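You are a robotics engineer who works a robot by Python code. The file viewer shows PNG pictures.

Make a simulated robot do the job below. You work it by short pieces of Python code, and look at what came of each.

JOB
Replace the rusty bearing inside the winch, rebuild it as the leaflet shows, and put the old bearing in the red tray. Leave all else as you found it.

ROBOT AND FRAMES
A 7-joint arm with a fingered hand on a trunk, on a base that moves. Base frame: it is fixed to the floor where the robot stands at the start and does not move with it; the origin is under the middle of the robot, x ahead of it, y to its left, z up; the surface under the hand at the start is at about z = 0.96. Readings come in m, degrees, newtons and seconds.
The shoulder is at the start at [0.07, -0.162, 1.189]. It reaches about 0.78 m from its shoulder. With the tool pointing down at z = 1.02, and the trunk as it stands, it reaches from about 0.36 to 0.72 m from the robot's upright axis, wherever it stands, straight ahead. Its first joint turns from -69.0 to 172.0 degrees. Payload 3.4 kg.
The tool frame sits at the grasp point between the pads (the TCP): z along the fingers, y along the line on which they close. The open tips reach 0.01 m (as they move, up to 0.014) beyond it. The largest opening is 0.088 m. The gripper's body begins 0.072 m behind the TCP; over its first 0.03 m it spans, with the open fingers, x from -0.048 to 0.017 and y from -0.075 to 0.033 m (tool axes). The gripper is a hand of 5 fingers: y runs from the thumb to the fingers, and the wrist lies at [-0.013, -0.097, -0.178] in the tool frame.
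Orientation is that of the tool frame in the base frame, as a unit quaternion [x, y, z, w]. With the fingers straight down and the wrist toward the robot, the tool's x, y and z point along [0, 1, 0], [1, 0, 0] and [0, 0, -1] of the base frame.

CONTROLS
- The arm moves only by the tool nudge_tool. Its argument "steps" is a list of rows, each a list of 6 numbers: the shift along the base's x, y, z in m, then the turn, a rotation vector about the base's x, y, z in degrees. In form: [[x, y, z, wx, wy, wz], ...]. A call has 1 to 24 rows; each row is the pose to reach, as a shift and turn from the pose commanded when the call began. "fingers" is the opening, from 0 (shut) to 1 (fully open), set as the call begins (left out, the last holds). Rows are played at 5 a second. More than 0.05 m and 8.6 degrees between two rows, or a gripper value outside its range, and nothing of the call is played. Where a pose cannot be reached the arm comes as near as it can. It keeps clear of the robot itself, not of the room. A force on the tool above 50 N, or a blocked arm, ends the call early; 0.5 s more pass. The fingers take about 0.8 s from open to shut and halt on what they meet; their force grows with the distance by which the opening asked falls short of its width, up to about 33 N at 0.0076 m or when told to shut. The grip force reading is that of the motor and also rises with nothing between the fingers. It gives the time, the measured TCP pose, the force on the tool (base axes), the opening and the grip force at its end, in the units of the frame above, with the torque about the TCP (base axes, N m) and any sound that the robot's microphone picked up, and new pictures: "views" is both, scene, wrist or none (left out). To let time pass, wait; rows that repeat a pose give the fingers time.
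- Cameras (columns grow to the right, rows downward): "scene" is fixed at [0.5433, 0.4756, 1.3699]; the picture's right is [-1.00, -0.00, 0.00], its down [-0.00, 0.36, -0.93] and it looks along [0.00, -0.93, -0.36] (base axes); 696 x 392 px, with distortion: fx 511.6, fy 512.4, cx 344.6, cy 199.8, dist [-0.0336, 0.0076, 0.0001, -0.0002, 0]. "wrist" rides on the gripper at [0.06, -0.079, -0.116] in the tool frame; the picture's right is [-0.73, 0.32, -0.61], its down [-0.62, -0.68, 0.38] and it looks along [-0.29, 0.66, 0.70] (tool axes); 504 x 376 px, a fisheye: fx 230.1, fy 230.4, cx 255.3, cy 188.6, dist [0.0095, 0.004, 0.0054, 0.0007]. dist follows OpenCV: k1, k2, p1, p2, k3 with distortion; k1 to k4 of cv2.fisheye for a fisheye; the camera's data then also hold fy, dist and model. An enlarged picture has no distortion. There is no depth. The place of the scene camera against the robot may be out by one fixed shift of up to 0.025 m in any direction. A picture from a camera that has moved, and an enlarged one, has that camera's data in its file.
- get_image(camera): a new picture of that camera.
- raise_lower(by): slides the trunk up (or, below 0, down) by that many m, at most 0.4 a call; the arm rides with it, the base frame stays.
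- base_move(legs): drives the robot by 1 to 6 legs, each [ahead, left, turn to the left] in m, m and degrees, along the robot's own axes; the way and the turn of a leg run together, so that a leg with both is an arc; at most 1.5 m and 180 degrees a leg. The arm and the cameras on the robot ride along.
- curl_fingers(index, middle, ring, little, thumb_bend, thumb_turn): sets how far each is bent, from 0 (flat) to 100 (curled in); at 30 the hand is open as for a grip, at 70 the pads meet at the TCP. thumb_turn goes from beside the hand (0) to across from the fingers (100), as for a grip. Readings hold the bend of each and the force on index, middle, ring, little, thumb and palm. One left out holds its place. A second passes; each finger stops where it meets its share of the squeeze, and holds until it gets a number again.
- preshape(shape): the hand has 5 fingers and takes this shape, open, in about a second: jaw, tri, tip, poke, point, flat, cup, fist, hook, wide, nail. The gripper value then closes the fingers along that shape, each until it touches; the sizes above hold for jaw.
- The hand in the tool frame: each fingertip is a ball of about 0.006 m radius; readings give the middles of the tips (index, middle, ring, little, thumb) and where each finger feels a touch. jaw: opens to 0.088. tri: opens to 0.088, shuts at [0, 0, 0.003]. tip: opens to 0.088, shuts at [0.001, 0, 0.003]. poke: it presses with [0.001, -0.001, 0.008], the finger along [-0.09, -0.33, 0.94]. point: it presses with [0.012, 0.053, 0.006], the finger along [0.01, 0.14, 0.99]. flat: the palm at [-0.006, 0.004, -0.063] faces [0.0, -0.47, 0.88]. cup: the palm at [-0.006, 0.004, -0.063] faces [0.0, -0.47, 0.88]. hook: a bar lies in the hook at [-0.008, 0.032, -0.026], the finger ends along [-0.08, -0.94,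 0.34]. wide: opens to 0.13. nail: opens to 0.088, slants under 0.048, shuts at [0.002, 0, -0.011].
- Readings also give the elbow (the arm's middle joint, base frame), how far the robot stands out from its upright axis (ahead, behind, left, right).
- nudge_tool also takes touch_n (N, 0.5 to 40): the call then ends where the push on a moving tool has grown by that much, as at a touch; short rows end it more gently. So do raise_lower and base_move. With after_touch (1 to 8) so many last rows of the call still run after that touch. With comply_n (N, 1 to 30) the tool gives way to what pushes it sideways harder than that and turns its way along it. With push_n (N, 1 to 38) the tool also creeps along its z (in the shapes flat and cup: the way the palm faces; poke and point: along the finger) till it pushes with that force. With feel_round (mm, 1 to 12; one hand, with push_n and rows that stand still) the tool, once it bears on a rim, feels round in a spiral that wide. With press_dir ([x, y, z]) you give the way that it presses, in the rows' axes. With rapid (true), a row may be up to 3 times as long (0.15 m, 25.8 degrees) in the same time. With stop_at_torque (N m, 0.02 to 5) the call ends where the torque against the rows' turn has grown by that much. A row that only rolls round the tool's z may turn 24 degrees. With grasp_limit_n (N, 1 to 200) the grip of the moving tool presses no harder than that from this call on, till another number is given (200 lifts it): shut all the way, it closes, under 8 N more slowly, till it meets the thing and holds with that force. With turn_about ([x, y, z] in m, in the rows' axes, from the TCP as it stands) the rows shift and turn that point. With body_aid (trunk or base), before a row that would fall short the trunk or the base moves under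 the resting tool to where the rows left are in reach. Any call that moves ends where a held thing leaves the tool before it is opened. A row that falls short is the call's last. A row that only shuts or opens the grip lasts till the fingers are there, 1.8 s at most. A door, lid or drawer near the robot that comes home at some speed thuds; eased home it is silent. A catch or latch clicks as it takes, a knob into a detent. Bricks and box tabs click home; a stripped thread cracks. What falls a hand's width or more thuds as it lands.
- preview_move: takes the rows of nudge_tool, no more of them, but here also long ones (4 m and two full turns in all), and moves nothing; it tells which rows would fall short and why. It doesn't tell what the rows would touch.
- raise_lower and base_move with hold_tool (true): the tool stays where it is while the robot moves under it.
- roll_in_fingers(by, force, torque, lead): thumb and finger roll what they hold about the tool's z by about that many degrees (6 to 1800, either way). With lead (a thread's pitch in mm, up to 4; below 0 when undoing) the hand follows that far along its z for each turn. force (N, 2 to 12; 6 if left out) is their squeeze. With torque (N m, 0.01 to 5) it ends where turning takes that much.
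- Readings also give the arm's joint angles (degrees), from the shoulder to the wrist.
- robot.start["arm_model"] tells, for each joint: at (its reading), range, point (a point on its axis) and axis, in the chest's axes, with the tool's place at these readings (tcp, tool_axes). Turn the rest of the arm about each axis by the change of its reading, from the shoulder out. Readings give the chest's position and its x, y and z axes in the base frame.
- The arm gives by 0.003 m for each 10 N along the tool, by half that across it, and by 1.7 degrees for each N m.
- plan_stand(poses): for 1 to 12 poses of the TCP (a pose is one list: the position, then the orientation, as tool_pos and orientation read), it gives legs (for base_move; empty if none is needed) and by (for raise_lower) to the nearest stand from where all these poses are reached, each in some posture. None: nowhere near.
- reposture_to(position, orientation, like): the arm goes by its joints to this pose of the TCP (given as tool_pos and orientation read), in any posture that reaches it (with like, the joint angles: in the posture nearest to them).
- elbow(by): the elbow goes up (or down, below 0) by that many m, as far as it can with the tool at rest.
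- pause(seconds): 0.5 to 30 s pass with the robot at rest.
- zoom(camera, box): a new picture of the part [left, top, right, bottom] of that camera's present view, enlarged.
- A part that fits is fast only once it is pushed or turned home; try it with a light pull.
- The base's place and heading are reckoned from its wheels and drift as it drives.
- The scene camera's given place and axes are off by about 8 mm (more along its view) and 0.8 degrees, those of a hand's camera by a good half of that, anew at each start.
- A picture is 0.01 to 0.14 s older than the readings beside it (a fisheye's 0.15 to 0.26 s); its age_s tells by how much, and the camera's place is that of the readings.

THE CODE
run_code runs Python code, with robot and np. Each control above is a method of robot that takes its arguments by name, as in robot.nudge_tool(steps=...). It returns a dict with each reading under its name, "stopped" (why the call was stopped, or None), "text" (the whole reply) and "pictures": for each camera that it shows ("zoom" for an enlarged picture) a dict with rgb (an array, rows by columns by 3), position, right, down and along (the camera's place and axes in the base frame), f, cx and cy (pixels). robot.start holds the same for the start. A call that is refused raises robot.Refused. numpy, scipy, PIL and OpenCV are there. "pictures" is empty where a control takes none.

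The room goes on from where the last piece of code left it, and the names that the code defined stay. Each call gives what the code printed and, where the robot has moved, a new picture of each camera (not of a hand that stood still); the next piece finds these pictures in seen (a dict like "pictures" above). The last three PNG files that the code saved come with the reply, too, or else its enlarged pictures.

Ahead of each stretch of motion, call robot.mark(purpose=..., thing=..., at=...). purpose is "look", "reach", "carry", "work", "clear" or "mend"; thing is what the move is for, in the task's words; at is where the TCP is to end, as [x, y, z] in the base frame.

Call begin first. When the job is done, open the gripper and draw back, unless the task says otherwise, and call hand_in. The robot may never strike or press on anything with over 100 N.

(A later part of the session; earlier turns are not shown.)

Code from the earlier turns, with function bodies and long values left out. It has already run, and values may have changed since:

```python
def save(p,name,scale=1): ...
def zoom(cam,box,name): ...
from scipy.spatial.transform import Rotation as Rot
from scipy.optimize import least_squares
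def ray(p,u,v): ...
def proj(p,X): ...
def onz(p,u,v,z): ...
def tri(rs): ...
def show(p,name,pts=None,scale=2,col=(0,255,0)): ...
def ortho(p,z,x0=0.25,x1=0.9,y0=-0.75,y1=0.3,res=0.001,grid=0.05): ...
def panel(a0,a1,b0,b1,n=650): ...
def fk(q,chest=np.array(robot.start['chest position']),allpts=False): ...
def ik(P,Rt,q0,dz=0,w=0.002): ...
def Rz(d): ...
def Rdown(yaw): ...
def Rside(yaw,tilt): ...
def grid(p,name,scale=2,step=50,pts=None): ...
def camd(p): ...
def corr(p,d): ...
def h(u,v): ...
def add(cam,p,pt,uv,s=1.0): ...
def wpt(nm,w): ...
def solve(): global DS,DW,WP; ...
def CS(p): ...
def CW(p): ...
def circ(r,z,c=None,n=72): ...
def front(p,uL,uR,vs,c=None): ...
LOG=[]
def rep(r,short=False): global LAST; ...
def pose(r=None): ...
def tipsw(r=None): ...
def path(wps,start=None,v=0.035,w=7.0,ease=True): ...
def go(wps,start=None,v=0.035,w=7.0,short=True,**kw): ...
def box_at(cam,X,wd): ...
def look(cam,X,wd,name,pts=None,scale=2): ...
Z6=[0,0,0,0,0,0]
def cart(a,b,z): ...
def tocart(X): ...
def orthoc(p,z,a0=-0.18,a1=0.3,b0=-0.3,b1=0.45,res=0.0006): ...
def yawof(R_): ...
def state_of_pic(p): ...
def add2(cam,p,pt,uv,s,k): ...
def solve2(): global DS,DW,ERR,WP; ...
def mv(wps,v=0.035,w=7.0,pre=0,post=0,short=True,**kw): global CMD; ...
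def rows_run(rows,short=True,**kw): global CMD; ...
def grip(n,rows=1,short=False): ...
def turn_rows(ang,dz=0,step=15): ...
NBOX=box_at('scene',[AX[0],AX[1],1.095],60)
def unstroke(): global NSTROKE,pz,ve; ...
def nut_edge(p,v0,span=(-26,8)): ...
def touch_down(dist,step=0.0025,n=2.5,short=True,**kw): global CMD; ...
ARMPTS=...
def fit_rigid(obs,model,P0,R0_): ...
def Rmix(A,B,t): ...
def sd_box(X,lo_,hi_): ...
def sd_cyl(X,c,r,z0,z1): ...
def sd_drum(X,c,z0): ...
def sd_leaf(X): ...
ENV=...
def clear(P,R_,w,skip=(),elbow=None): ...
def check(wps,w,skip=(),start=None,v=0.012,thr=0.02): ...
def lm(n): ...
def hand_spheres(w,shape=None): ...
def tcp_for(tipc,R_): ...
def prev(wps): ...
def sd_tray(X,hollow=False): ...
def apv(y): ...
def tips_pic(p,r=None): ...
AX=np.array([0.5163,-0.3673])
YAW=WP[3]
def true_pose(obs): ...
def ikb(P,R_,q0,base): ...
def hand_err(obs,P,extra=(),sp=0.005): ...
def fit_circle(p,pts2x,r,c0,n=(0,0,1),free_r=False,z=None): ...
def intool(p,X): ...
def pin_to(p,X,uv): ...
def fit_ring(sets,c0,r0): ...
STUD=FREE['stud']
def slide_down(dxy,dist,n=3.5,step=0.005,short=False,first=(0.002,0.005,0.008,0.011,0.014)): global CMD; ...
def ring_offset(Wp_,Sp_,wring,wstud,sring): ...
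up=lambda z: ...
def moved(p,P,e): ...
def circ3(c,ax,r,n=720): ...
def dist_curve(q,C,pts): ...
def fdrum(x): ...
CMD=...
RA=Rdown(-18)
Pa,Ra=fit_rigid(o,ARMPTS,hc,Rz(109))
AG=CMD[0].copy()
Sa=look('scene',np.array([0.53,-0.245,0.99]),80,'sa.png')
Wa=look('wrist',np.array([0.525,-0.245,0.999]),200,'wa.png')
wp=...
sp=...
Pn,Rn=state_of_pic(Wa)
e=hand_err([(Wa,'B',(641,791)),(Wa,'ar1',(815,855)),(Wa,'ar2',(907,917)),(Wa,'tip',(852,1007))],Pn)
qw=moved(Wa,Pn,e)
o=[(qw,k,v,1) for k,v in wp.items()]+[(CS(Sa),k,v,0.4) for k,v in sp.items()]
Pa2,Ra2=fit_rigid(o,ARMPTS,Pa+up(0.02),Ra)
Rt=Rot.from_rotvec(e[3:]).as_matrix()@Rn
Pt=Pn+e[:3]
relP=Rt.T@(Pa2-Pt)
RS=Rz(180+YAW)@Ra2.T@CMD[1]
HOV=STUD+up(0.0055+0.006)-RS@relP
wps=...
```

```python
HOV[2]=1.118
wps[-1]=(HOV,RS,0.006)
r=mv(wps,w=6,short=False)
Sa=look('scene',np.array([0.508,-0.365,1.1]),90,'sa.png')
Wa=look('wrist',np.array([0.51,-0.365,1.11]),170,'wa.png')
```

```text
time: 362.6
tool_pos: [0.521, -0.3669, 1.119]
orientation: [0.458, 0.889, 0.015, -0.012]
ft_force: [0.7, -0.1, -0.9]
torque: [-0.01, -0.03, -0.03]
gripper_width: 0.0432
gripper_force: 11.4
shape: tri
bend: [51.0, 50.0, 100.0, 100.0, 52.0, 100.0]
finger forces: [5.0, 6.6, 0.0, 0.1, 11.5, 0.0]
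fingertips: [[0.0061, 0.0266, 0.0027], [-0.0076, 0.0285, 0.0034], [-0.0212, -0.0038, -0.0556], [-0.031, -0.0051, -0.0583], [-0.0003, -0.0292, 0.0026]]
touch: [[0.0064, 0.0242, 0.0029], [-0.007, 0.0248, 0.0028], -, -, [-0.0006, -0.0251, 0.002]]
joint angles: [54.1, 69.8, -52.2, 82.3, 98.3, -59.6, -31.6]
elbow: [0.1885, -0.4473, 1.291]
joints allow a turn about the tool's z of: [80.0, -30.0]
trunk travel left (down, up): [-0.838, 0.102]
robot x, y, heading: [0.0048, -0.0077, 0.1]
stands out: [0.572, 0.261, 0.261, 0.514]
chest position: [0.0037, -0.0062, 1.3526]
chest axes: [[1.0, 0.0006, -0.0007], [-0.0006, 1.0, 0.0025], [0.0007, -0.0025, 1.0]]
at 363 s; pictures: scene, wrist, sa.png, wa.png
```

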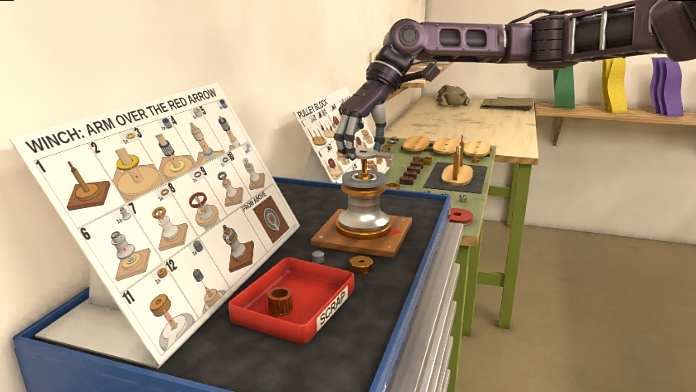

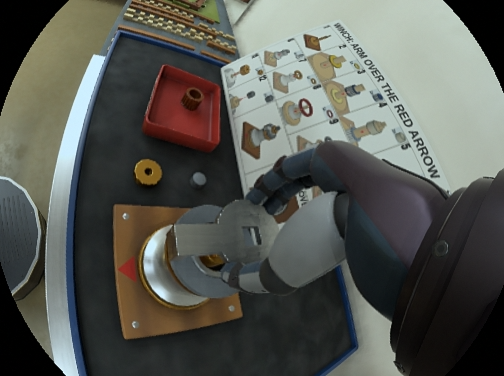

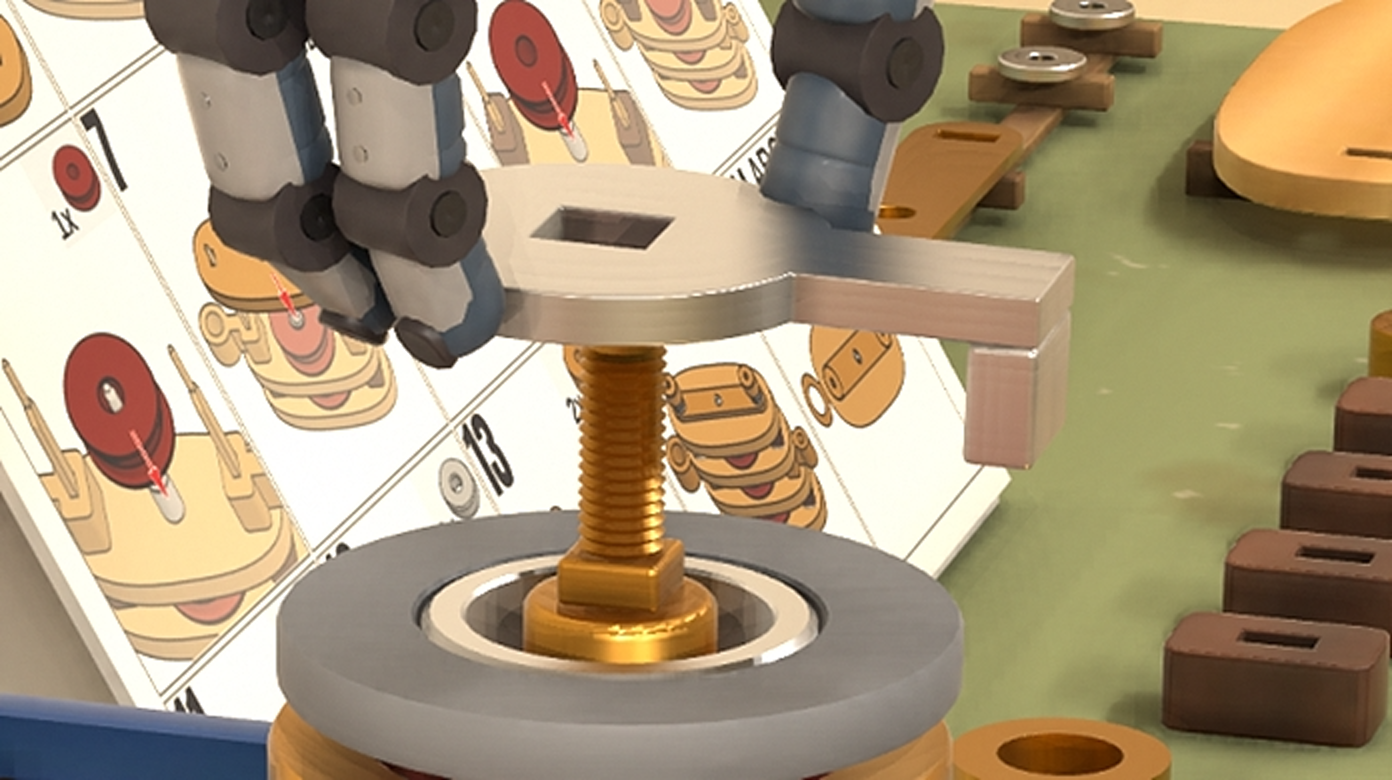

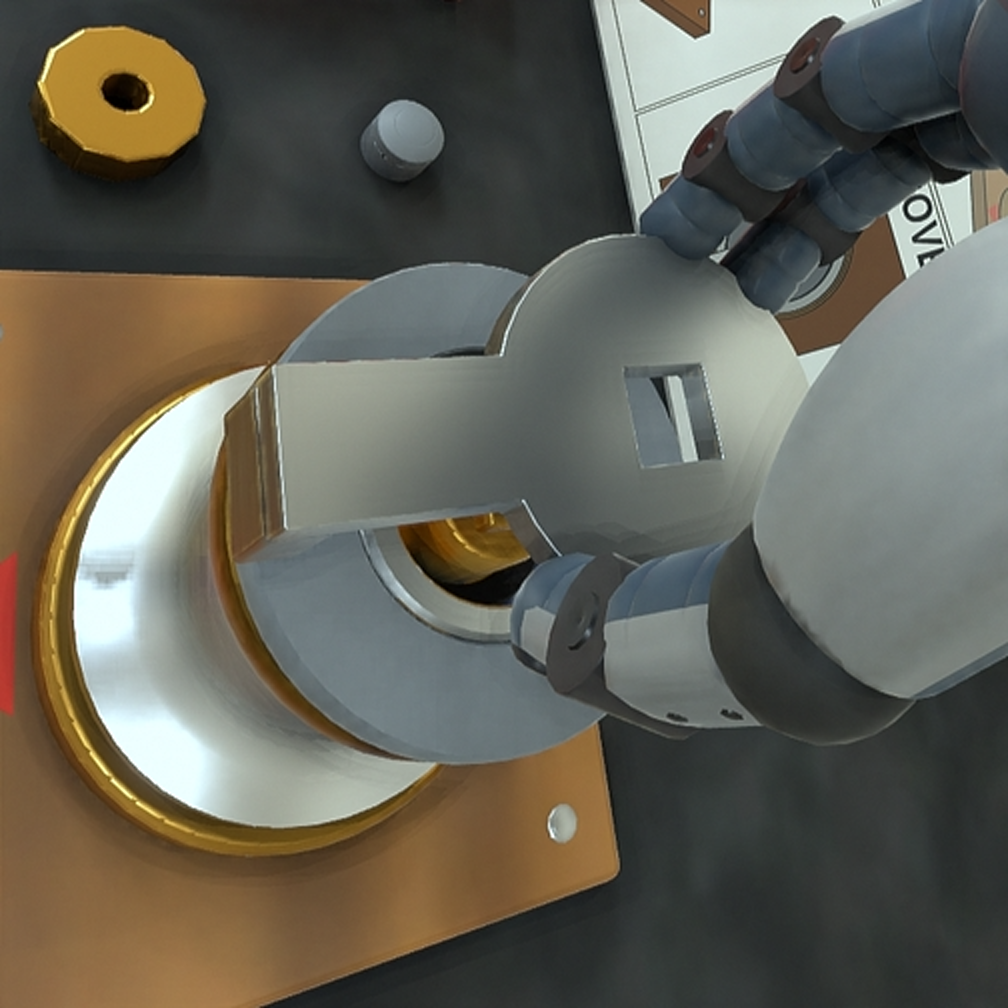

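```python
Wb=look('wrist',np.array([0.49,-0.365,0.975]),190,'wb.png')
for n in ('A','B','C','D','tip','ar1','ar2'): print(n,((proj(CW(Wb),lm(n))[0]+.5)*2-.5).round(0))
```

```text
A [898. 147.]
B [584. 145.]
C [561. 560.]
D [937. 445.]
tip [525. 337.]
ar1 [604. 279.]
ar2 [600. 378.]
at 363 s; pictures: wb.png
```

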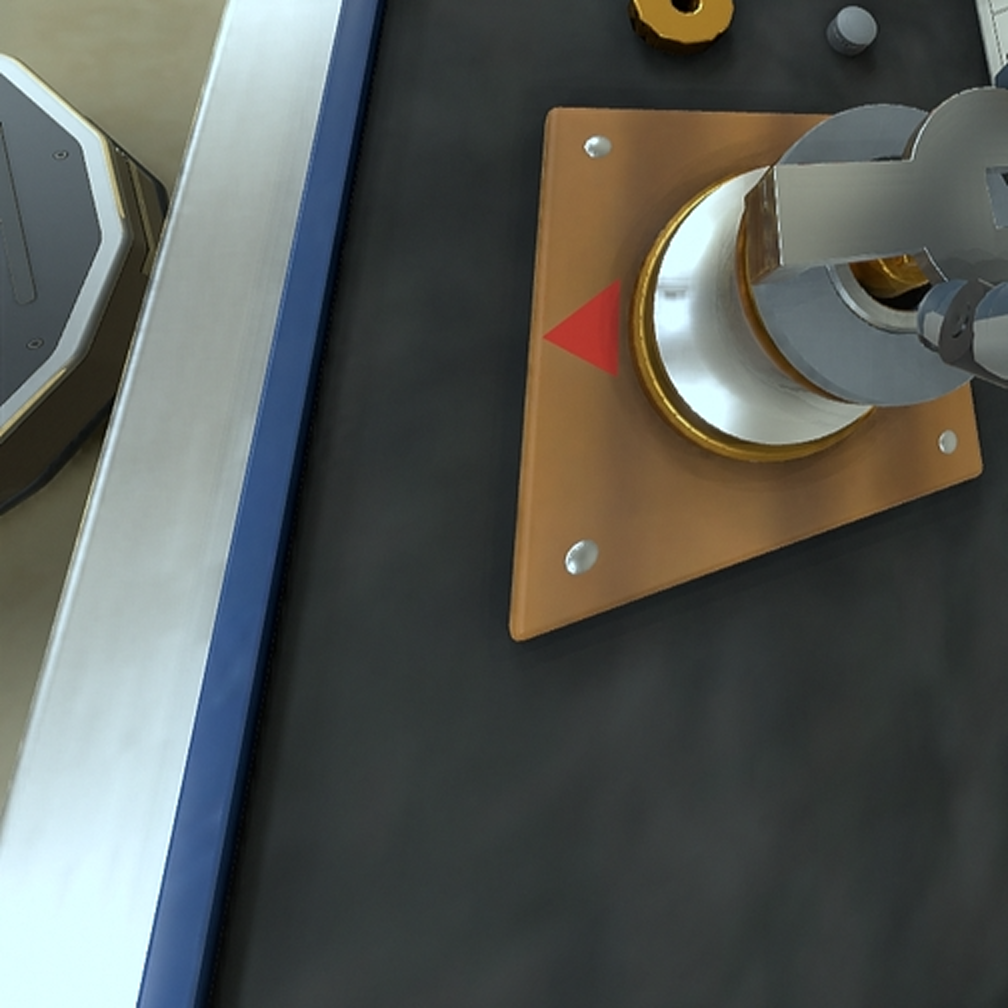

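```python
def joint_fit(lms,wobs,sobs,P0,R0_,model=None,sr=0.4):
    model=model or ARMPTS; Pn,Rn=state_of_pic(lms[0][0])
    def r(x):
        e=x[:6]; R_=Rot.from_rotvec(x[9:]).as_matrix()@R0_; out=[]
        for p,n,uv in lms: out+=list((proj(moved(p,Pn,e),lm(n) if isinstance(n,str) else n)[0]-h(*uv))/0.5)
        for p,n,uv in wobs: out+=list((proj(moved(p,Pn,e),x[6:9]+R_@np.array(model[n]))[0]-h(*uv))/0.8)
        for p,n,uv in sobs: out+=list((proj(CS(p),x[6:9]+R_@np.array(model[n]))[0]-h(*uv))/1.0)
        return np.r_[out,e[:3]/0.005,e[3:]/np.radians(sr)]
    s=least_squares(r,np.r_[np.zeros(6),P0,0,0,0],x_scale=[1e-3]*3+[1e-2]*3+[1e-3]*3+[1e-2]*3)
    R_=Rot.from_rotvec(s.x[9:]).as_matrix()@R0_; cov=np.linalg.inv(s.jac.T@s.jac)
    print('hand err',(s.x[:3]*1e3).round(1),np.degrees(s.x[3:6]).round(2),'true TCP',Pn+s.x[:3],'res',s.fun.round(1))
    print('part',s.x[6:9],'off mm',((s.x[6:8]-STUD[:2])*1e3).round(2),'+-',(np.sqrt(np.diag(cov))[6:9]*1e3).round(2),'tilt',np.degrees(R_[:2,2]).round(2),'az',np.degrees(np.arctan2(R_[1,0],R_[0,0])).round(2))
    return s.x[6:9],R_,Pn+s.x[:3]
lms=[(Wb,'B',(597,146)),(Wb,'C',(582,557)),(Wb,'D',(948,442)),(Wb,'tip',(541,337)),(Wb,'ar1',(620,278)),(Wb,'ar2',(617,377)),(Wa,'D',(562,824))]
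wp={'oL':(274,364),'oR':(286,530),'nL':(502,356),'nR':(523,501),'h1':(624,367),'h2':(703,363),'h3':(724,459),'h4':(642,468)}
sp={'oL':(1038,301),'oR':(1075,256),'nL':(793,273),'h1':(647,248),'h2':(529,237),'h3':(561,206),'h4':(676,217)}
Pa3,Ra3,Pt=joint_fit(lms,[(Wa,k,v) for k,v in wp.items()],[(Sa,k,v) for k,v in sp.items()],STUD+up(0.012),Rz(162))
print('square top corners in scene:',[onz(CS(Sa),*h(*q),1.0805) for q in ((560,563),(658,572),(683,541))])
print('shaft',front(Sa,524,718,[630],c=AX),'stud',front(Sa,580,666,[400],c=AX))
```

```text
hand err [-3.5  3.1 -2.2] [-0.6   0.08 -0.33] true TCP [ 0.5182 -0.3642  1.1176] res [ 1.  -1.2 -1.   1.3  0.4  0.2  0.9  0.1 -0.6  0.1 -0.3 -0.2  0.5 -0.4  0.2  0.4  0.2  0.  -0.1 -0.1  0.2 -0.4  0.2  0.8 -0.6  1.  -1.2 -0.8  0.5
 -0.9 -0.1 -0.2 -1.   0.3  0.  -0.4 -1.4  0.4  1.5 -0.6  1.5 -0.5 -0.6  0.3 -0.7  0.6 -0.4 -1.5  0.2 -0.8]
part [ 0.5186 -0.3661  1.1184] off mm [2.39 1.14] +- [0.09 0.62 0.19] tilt [-1.66  0.91] az 162.63
square top corners in scene: [array([ 0.5233, -0.3627,  1.0805]), array([ 0.5124, -0.3594,  1.0805]), array([ 0.5092, -0.3705,  1.0805])]
shaft ('dia 0.0219', array([ 0.5162, -0.3673]), [np.float64(1.0747)]) stud ('dia 0.0096', array([ 0.5163, -0.3673]), [np.float64(1.0995)])
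at 363 s; pictures: none, as the robot has not moved
```

```python
def lower_corr(sh,rvd,zs,fr=(0.4,0.8),n=2.5,short=False,**kw):
    global CMD
    c0=CMD; fr=list(fr)+[1]*30; rvd=np.array(rvd,float)
    rows=[list(np.r_[np.array(sh[:2])*f,-z,rvd*f]) for z,f in zip(zs,fr)]
    r=rows_run(rows,short=short,touch_n=n,**kw)
    if r['stopped']: CMD=(np.r_[c0[0][:2]+np.array(sh[:2]),r['tool_pos'][2]],Rot.from_rotvec(np.radians(rvd)).as_matrix()@c0[1])
    return r
r=lower_corr([-0.0024,-0.0011],[0.8,1.6,-0.3],[0.0005,0.0015,0.003,0.005,0.008,0.012,0.016,0.020,0.024,0.027,0.029])
Sa=look('scene',np.array([0.508,-0.365,1.09]),80,'sa.png')
Wa=look('wrist',np.array([0.51,-0.365,1.09]),150,'wa.png')
Wb=look('wrist',np.array([0.49,-0.375,1.0]),190,'wb.png')
```

```text
time: 365.9
tool_pos: [0.5163, -0.3679, 1.089]
orientation: [0.463, 0.886, 0.012, -0.028]
ft_force: [0.0, 0.1, -1.1]
torque: [-0.04, 0.02, 0.01]
gripper_width: 0.0433
gripper_force: 11.9
shape: tri
bend: [51.0, 50.0, 100.0, 100.0, 52.0, 100.0]
finger forces: [5.8, 6.6, 0.0, 0.1, 11.2, 0.0]
fingertips: [[0.0056, 0.0269, 0.0028], [-0.0076, 0.0285, 0.0034], [-0.0212, -0.0038, -0.0556], [-0.031, -0.0051, -0.0583], [-0.0003, -0.0292, 0.0026]]
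touch: [[0.0051, 0.0247, 0.0024], [-0.0063, 0.0244, 0.0036], -, -, [0.0002, -0.0249, 0.0023]]
joint angles: [51.1, 68.5, -52.6, 80.0, 98.9, -57.8, -33.3]
elbow: [0.1866, -0.4412, 1.2811]
joints allow a turn about the tool's z of: [80.0, -30.0]
trunk travel left (down, up): [-0.838, 0.102]
robot x, y, heading: [0.0048, -0.0077, 0.1]
stands out: [0.569, 0.261, 0.261, 0.514]
chest position: [0.0036, -0.0063, 1.3526]
chest axes: [[1.0, 0.0005, -0.0006], [-0.0005, 1.0, 0.0026], [0.0006, -0.0026, 1.0]]
at 366 s; pictures: scene, wrist, sa.png, wa.png, wb.png
```

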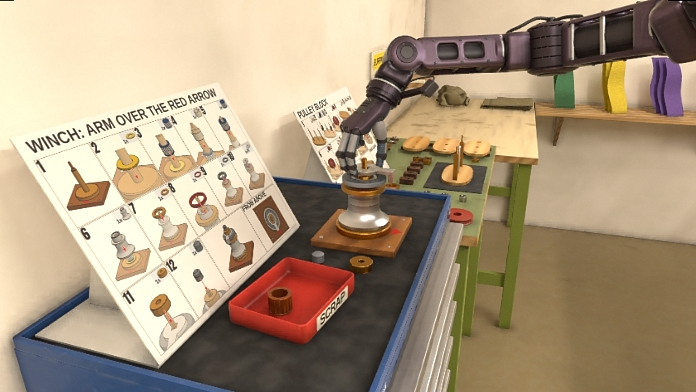

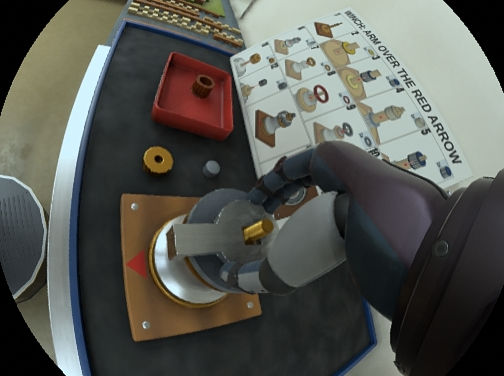

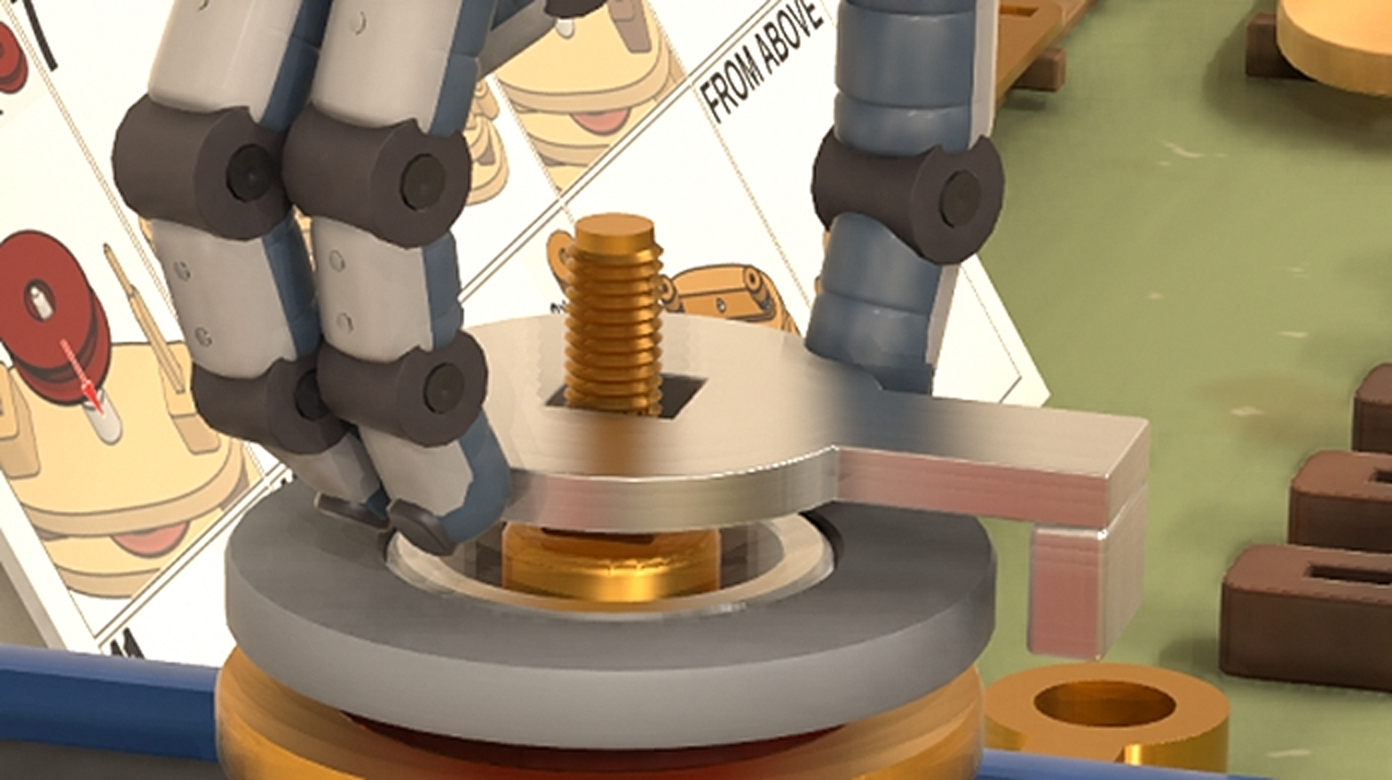

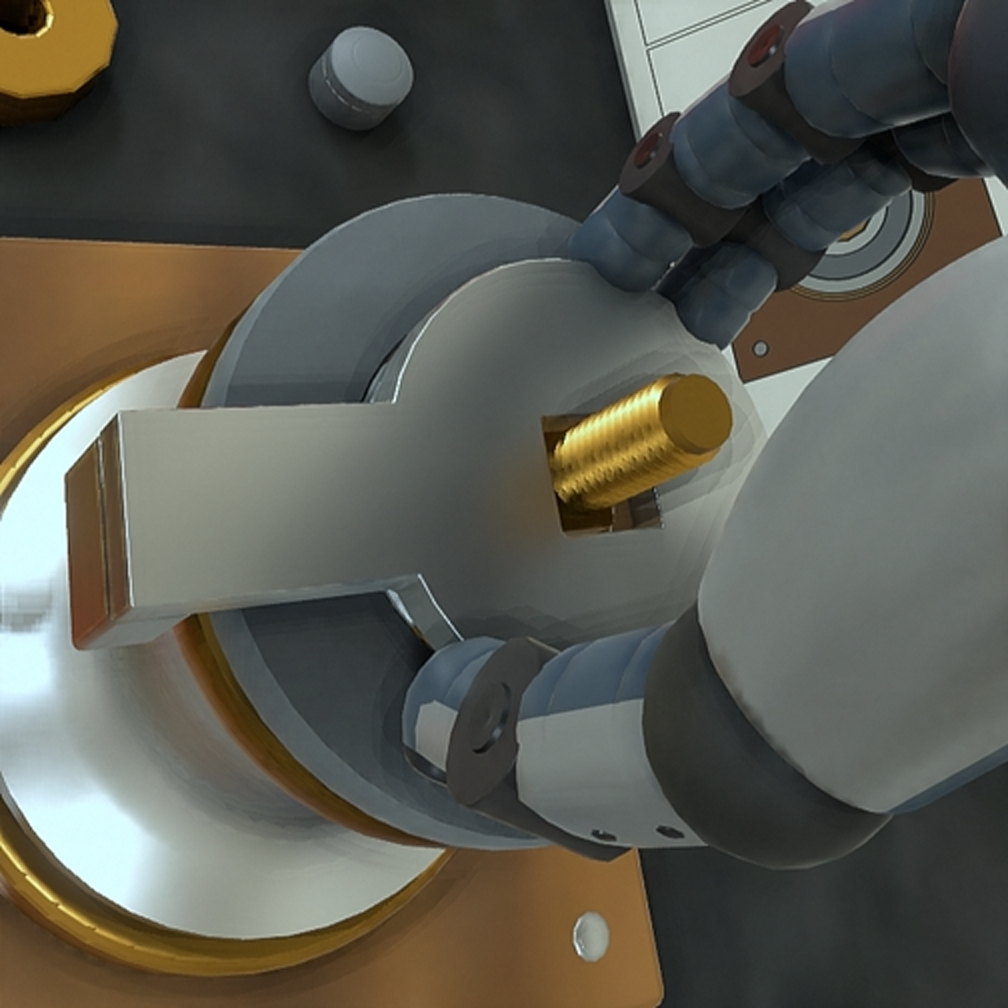

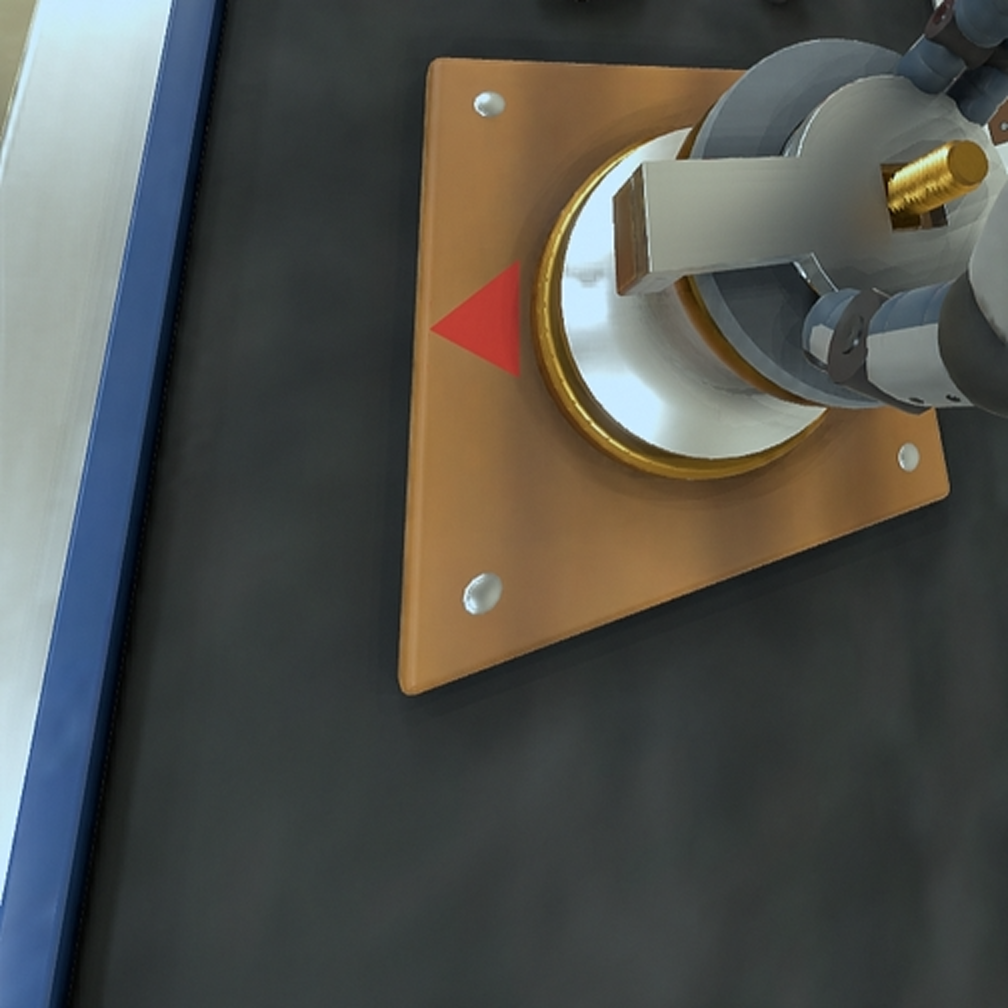

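```python
lms=[(Wb,'B',(489,104)),(Wb,'C',(483,593)),(Wb,'D',(908,457)),(Wb,'tip',(429,329)),(Wb,'ar1',(520,261)),(Wb,'ar2',(518,378)),(Wa,'D',(591,937)),(Wa,STUD,(695,414)),(Wb,STUD,(968,163))]
wp={'oL':(120,411),'oR':(131,608),'nL':(398,402),'nR':(420,575),'h1':(541,416),'h3':(663,528),'h4':(563,533)}
sp={'oL':(1108,473),'oR':(1149,420),'nL':(835,448),'h1':(675,418),'h2':(545,405),'h4':(707,377)}
Pa3,Ra3,Pt=joint_fit(lms,[(Wa,k,v) for k,v in wp.items()],[(Sa,k,v) for k,v in sp.items()],STUD-up(0.018),Rz(162))
print((proj(CS(Sa),STUD)[0]+.5)*2-.5)
```

```text
hand err [-2.7  2.  -1.4] [-0.11  0.04 -0.06] true TCP [ 0.5142 -0.3667  1.0893] res [ 0.8  0.1 -0.3  0.8  0.5  0.3  1.   0.4 -1.2 -0.4  0.9 -0.9 -0.6 -0.1  3.  -0.6  1.1 -0.3  0.   0.9  1.3 -0.9 -3.5  0.9 -1.4 -0.7 -0.4  1.7 -2.4
 -1.8 -0.2  1.3 -1.6  0.7 -1.6 -0.7 -0.3 -2.4 -2.3 -0.9  0.8 -1.5 -0.6 -0.3 -0.5  0.4 -0.3 -0.3  0.1 -0.2]
part [ 0.5149 -0.3682  1.089 ] off mm [-1.35 -1.04] +- [0.08 0.11 0.11] tilt [-0.61  1.57] az 161.77
[615.0795 226.035 ]
at 366 s; pictures: none, as the robot has not moved
```

```python
r=lower_corr([0.0012,0.0009],[0.0,0.0,0.2],[0.0001,0.0004,0.0008,0.0015,0.0025,0.0035,0.0045,0.0055,0.0065,0.0075,0.0085],fr=(0.6,1.0))
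Sa=look('scene',np.array([0.508,-0.365,1.09]),80,'sa.png')
Wa=look('wrist',np.array([0.51,-0.365,1.085]),150,'wa.png')
```

```text
time: 368.7
tool_pos: [0.5168, -0.3662, 1.0836]
orientation: [0.463, 0.886, 0.012, -0.028]
ft_force: [-0.8, 1.0, 0.3]
torque: [-0.02, -0.03, -0.07]
gripper_width: 0.043
gripper_force: 11.8
shape: tri
bend: [50.0, 50.0, 100.0, 100.0, 52.0, 100.0]
finger forces: [4.8, 8.4, 0.0, 0.1, 10.8, 0.1]
fingertips: [[0.0068, 0.0276, 0.0042], [-0.0066, 0.027, 0.0035], [-0.0212, -0.0038, -0.0556], [-0.031, -0.0051, -0.0583], [-0.0003, -0.0292, 0.0026]]
touch: [[0.0066, 0.0244, 0.0038], [-0.006, 0.0249, 0.004], -, -, [-0.0003, -0.0256, 0.002]]
joint angles: [50.5, 68.0, -52.6, 79.3, 98.8, -57.2, -33.8]
elbow: [0.1867, -0.4447, 1.2819]
joints allow a turn about the tool's z of: [80.0, -30.0]
trunk travel left (down, up): [-0.839, 0.101]
robot x, y, heading: [0.0048, -0.0077, 0.1]
stands out: [0.57, 0.261, 0.261, 0.512]
chest position: [0.0036, -0.0059, 1.3526]
chest axes: [[1.0, 0.0006, -0.0006], [-0.0006, 1.0, 0.0023], [0.0006, -0.0023, 1.0]]
stopped in row 11: the force on the tool changed by as much as was asked; the commanded pose now lies on the row's line, as far along as the tool got
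at 369 s; pictures: scene, wrist, sa.png, wa.png
```

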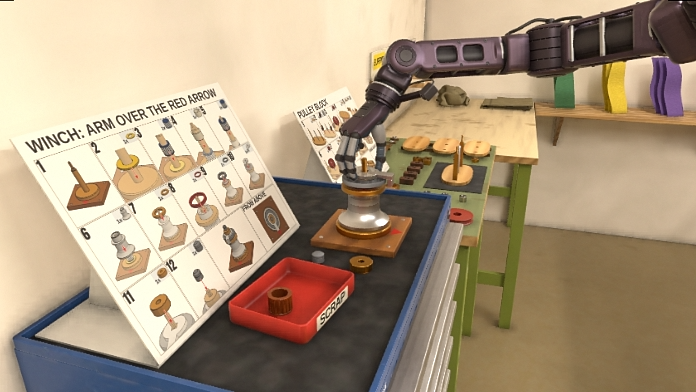

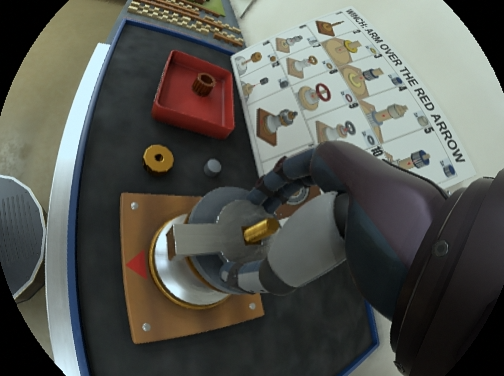

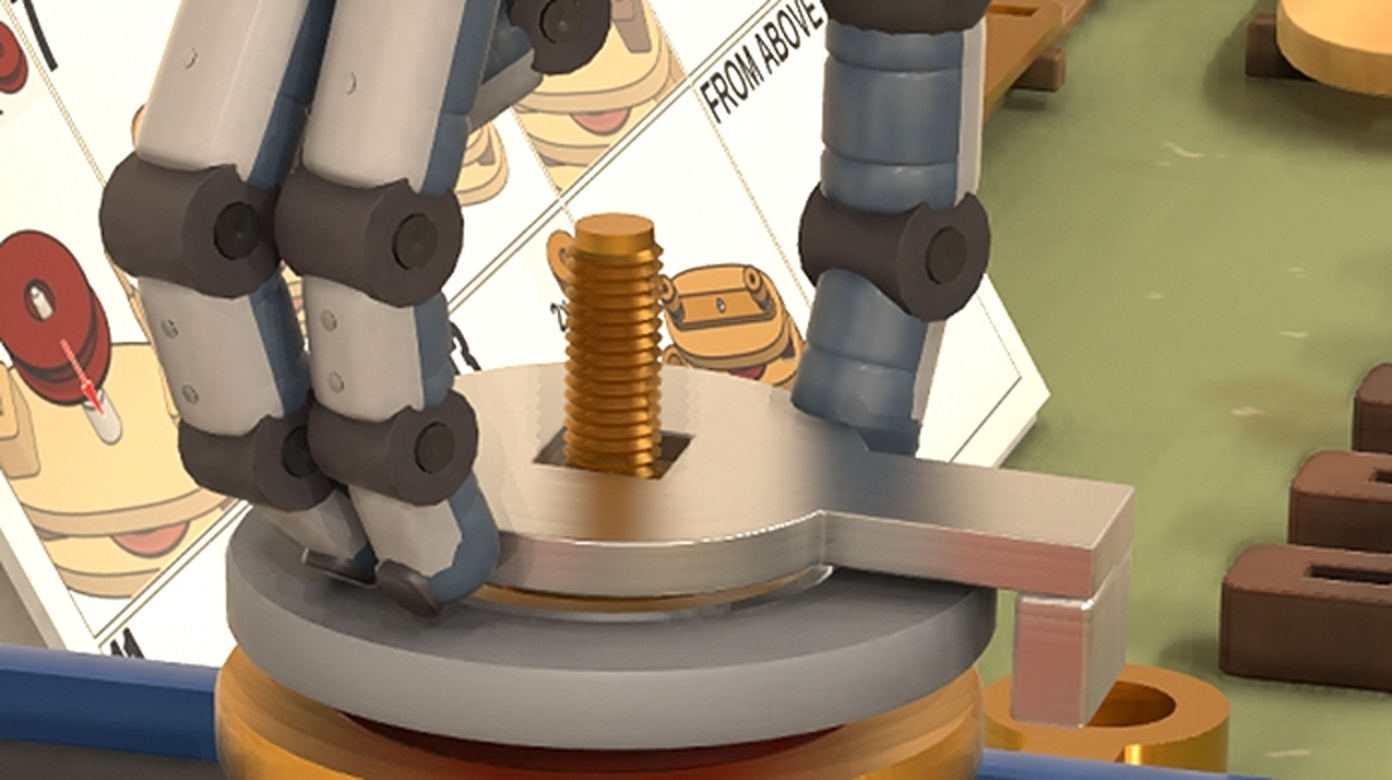

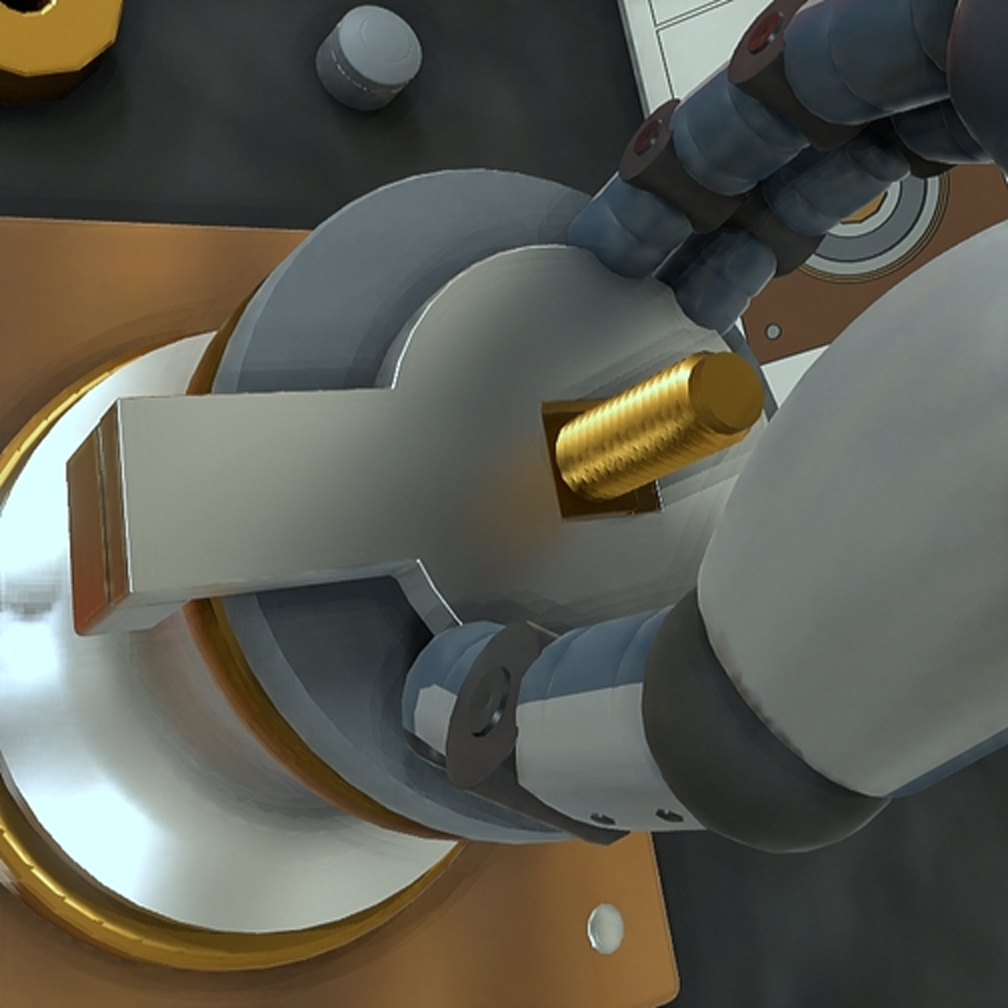

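```python
for L in LOG:
    if L['time']<175:
        t=L['text'].split('\n'); extra=[x for x in t if not any(x.startswith(k) for k in ('time','tool_pos','orientation','ft_force','mean force','torque','gripper','shape','bend','finger','touch','joint','elbow','trunk','robot x','stands','chest'))]
        print(L['time'],L['tool_pos'],'yaw %.0f'%yawof(pose(L)[1]),L['torque'],L['gripper_width'],L['gripper_force'],' | '.join(extra)[:330])
print(NBOX)
Sn=look('scene',np.array([0.55,-0.25,0.97]),80,'sa.png')
```

```text
2.1 [0.4666, -0.288, 1.1339] yaw 0 [-0.03, 0.01, -0.02] 0.0875 0.1 
3.0 [0.4669, -0.2886, 1.1339] yaw 0 [-0.01, -0.01, 0.0] 0.088 0.0 
5.1 [0.5154, -0.3657, 1.1309] yaw 0 [0.01, 0.0, 0.0] 0.0356 0.0 
5.9 [0.5173, -0.3686, 1.1067] yaw 0 [-0.01, 0.04, 0.03] 0.0357 0.0 
7.9 [0.5175, -0.3679, 1.1064] yaw 0 [0.01, -0.01, 0.03] 0.0136 6.2 
10.8 [0.5169, -0.367, 1.1284] yaw 0 [0.02, -0.01, 0.02] 0.0112 15.3 heard: pop
13.0 [0.5927, -0.268, 0.9824] yaw -18 [-0.01, 0.0, -0.02] 0.0117 14.1 
14.7 [0.5932, -0.2673, 0.9705] yaw -18 [0.01, 0.0, -0.02] 0.0117 14.8 stopped in row 6: the force on the tool changed by as much as was asked; the commanded pose now lies on the row's line, as far along as the tool got
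16.9 [0.5928, -0.2695, 1.0209] yaw -18 [-0.03, 0.0, 0.01] 0.0356 0.0 
19.0 [0.5169, -0.3673, 1.0918] yaw 0 [-0.01, 0.0, -0.01] 0.0515 0.1 
70.4 [0.5174, -0.3681, 1.0951] yaw -0 [0.03, -0.02, -0.02] 0.0409 0.0 strokes: 5
132.2 [0.5165, -0.3658, 1.1054] yaw 60 [0.04, 0.01, -0.04] 0.0258 2.5 strokes: 6 | stopped: it has come off its thread and is still held
135.8 [0.517, -0.3677, 1.0939] yaw -60 [0.02, 0.0, -0.01] 0.048 0.1 
137.5 [0.5173, -0.3673, 1.0935] yaw -60 [-0.06, -0.03, -0.01] 0.0324 8.7 
140.1 [0.517, -0.3678, 1.0955] yaw 60 [0.01, 0.02, -0.06] 0.0304 9.0 
143.1 [0.5165, -0.3673, 1.0943] yaw -60 [0.0, -0.01, -0.02] 0.0471 0.0 
146.1 [0.516, -0.3674, 1.0957] yaw 60 [0.03, 0.03, -0.06] 0.0308 9.4 
149.1 [0.5167, -0.3685, 1.0939] yaw -60 [-0.04, -0.01, -0.01] 0.0465 0.0 
152.0 [0.5178, -0.3673, 1.0959] yaw 60 [0.04, 0.02, -0.08] 0.0296 9.1 
155.2 [0.5159, -0.3697, 1.0955] yaw -60 [-0.04, 0.0, 0.0] 0.0484 0.0 
158.6 [0.5183, -0.3697, 1.0954] yaw 60 [-0.02, 0.0, 0.0] 0.0312 9.1 
161.5 [0.5165, -0.3677, 1.0959] yaw -60 [0.03, -0.01, 0.01] 0.0471 0.0 
164.9 [0.5182, -0.3677, 1.0968] yaw 60 [0.02, 0.0, -0.02] 0.0301 9.3 
167.9 [0.5164, -0.3691, 1.0967] yaw -60 [-0.01, -0.01, -0.02] 0.0472 0.2 
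170.9 [0.517, -0.3678, 1.0973] yaw 60 [0.03, 0.01, 0.02] 0.0303 9.1 
173.2 [0.516, -0.3669, 1.1247] yaw 60 [0.01, 0.0, 0.02] 0.0305 9.0 
[334, 148, 394, 181]
at 369 s; pictures: sa.png
```

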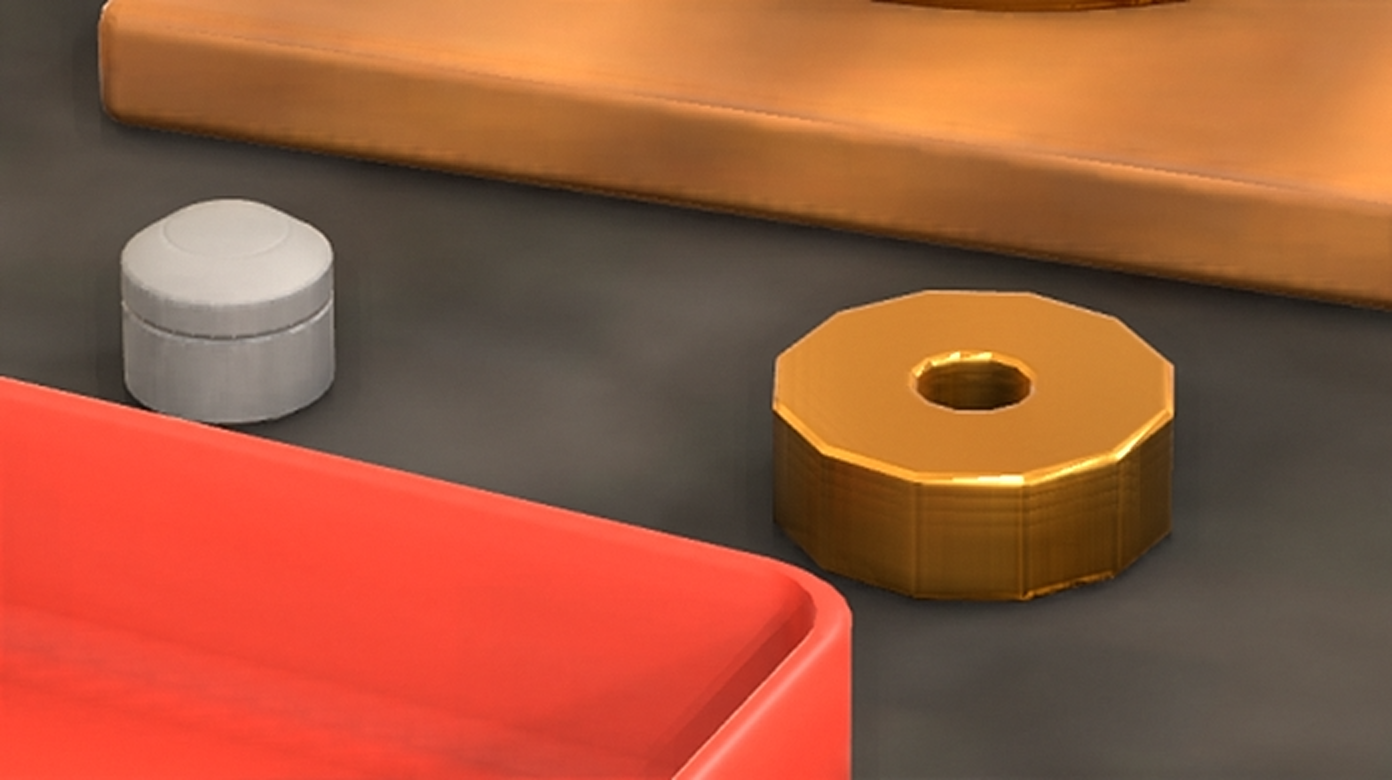

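```python
NUT=onz(CS(Sn),*h(973,381),0.9737); print(NUT,tocart(NUT))
ENV['arm']=lambda X:np.minimum(sd_cyl(X,(0,0),.026,1.075,1.0805),sd_box(X,[-.052,-.009,1.06],[0,.009,1.0805]))
ENV['nut']=lambda X:sd_cyl(X,tocart(NUT)[:2],.019,.96,.974)
c=CMD; HOV=np.r_[NUT[:2]+np.array([-0.0003,0.002]),0.995]
wps=[(c[0]+up(0.02),None,0.012),(np.r_[c[0][:2]+[0,0.008],1.128],Rmix(c[1],RA,0.1),0.02),(cart(-0.015,0.06,1.132),Rmix(c[1],RA,0.6),0.025),(cart(-0.026,0.108,1.09),RA,0.03),(HOV+up(0.025),RA,0.03),(HOV,RA,0.014)]
check(wps,0.06,thr=0.025); print(len(path(wps,c,w=7.5)))
print(robot.preview_move(steps=path(wps,c,w=7.5))['text'].split('finger')[0])
```

```text
[ 0.5242 -0.243   0.9737] [-0.031   0.1207  0.9737]
{'cart': (0.0235, 0.96), 'spindle': (0.0154, 0.0), 'arm': (0.0042, 0.0), 'cap': (0.0222, 0.96), 'drum': (0.0044, 0.0), 'nut': (0.0169, 0.96)}
15
every row is in reach
at 369 s; pictures: scene, wrist
```

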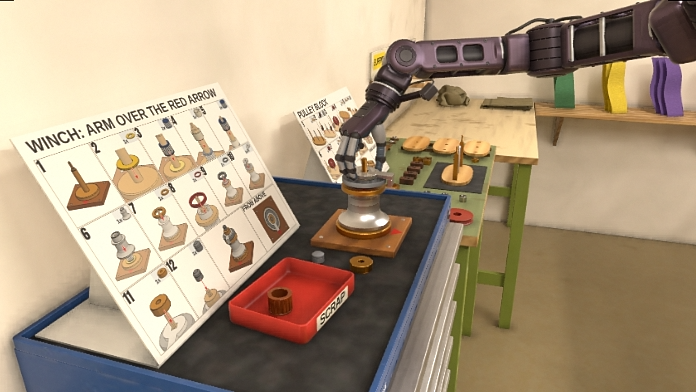

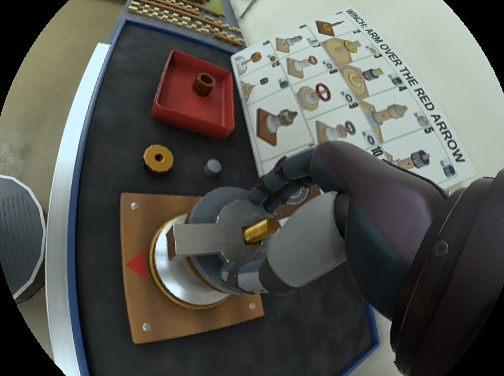

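```python
robot.mark(purpose='clear',thing='feeder arm',at=[0.516,-0.36,1.128])
r=rows_run([Z6],fingers=0.68,short=False)
model=np.array([np.r_[AX,1.0805]+Rz(162)@np.array(v) for v in ARMPTS.values()])
Sa=look('scene',np.array([0.508,-0.365,1.09]),80,'sa.png',pts=model)
```

```text
time: 370.1
tool_pos: [0.5167, -0.3659, 1.0835]
orientation: [0.459, 0.888, 0.013, -0.028]
ft_force: [-0.1, 0.3, -0.5]
mean force: [0.18, 0.14, 0.3]
torque: [-0.03, -0.03, 0.01]
gripper_width: 0.0614
gripper_force: 0.0
shape: tri
bend: [42.0, 41.0, 97.0, 97.0, 42.0, 99.0]
finger forces: [0.0, 0.0, 0.0, 0.0, 0.1, 0.0]
fingertips: [[0.0077, 0.0357, 0.0025], [-0.0069, 0.0379, 0.003], [-0.0207, -0.0063, -0.0488], [-0.0309, -0.0079, -0.0533], [0.0, -0.037, 0.0029]]
joint angles: [50.6, 67.8, -52.5, 79.0, 99.1, -57.6, -34.4]
elbow: [0.1901, -0.4424, 1.279]
joints allow a turn about the tool's z of: [80.0, -30.0]
trunk travel left (down, up): [-0.839, 0.101]
robot x, y, heading: [0.0048, -0.0077, 0.1]
stands out: [0.575, 0.261, 0.261, 0.513]
chest position: [0.0036, -0.0061, 1.3526]
chest axes: [[1.0, 0.0006, -0.0006], [-0.0006, 1.0, 0.0024], [0.0006, -0.0024, 1.0]]
at 370 s; pictures: scene, wrist, sa.png
```

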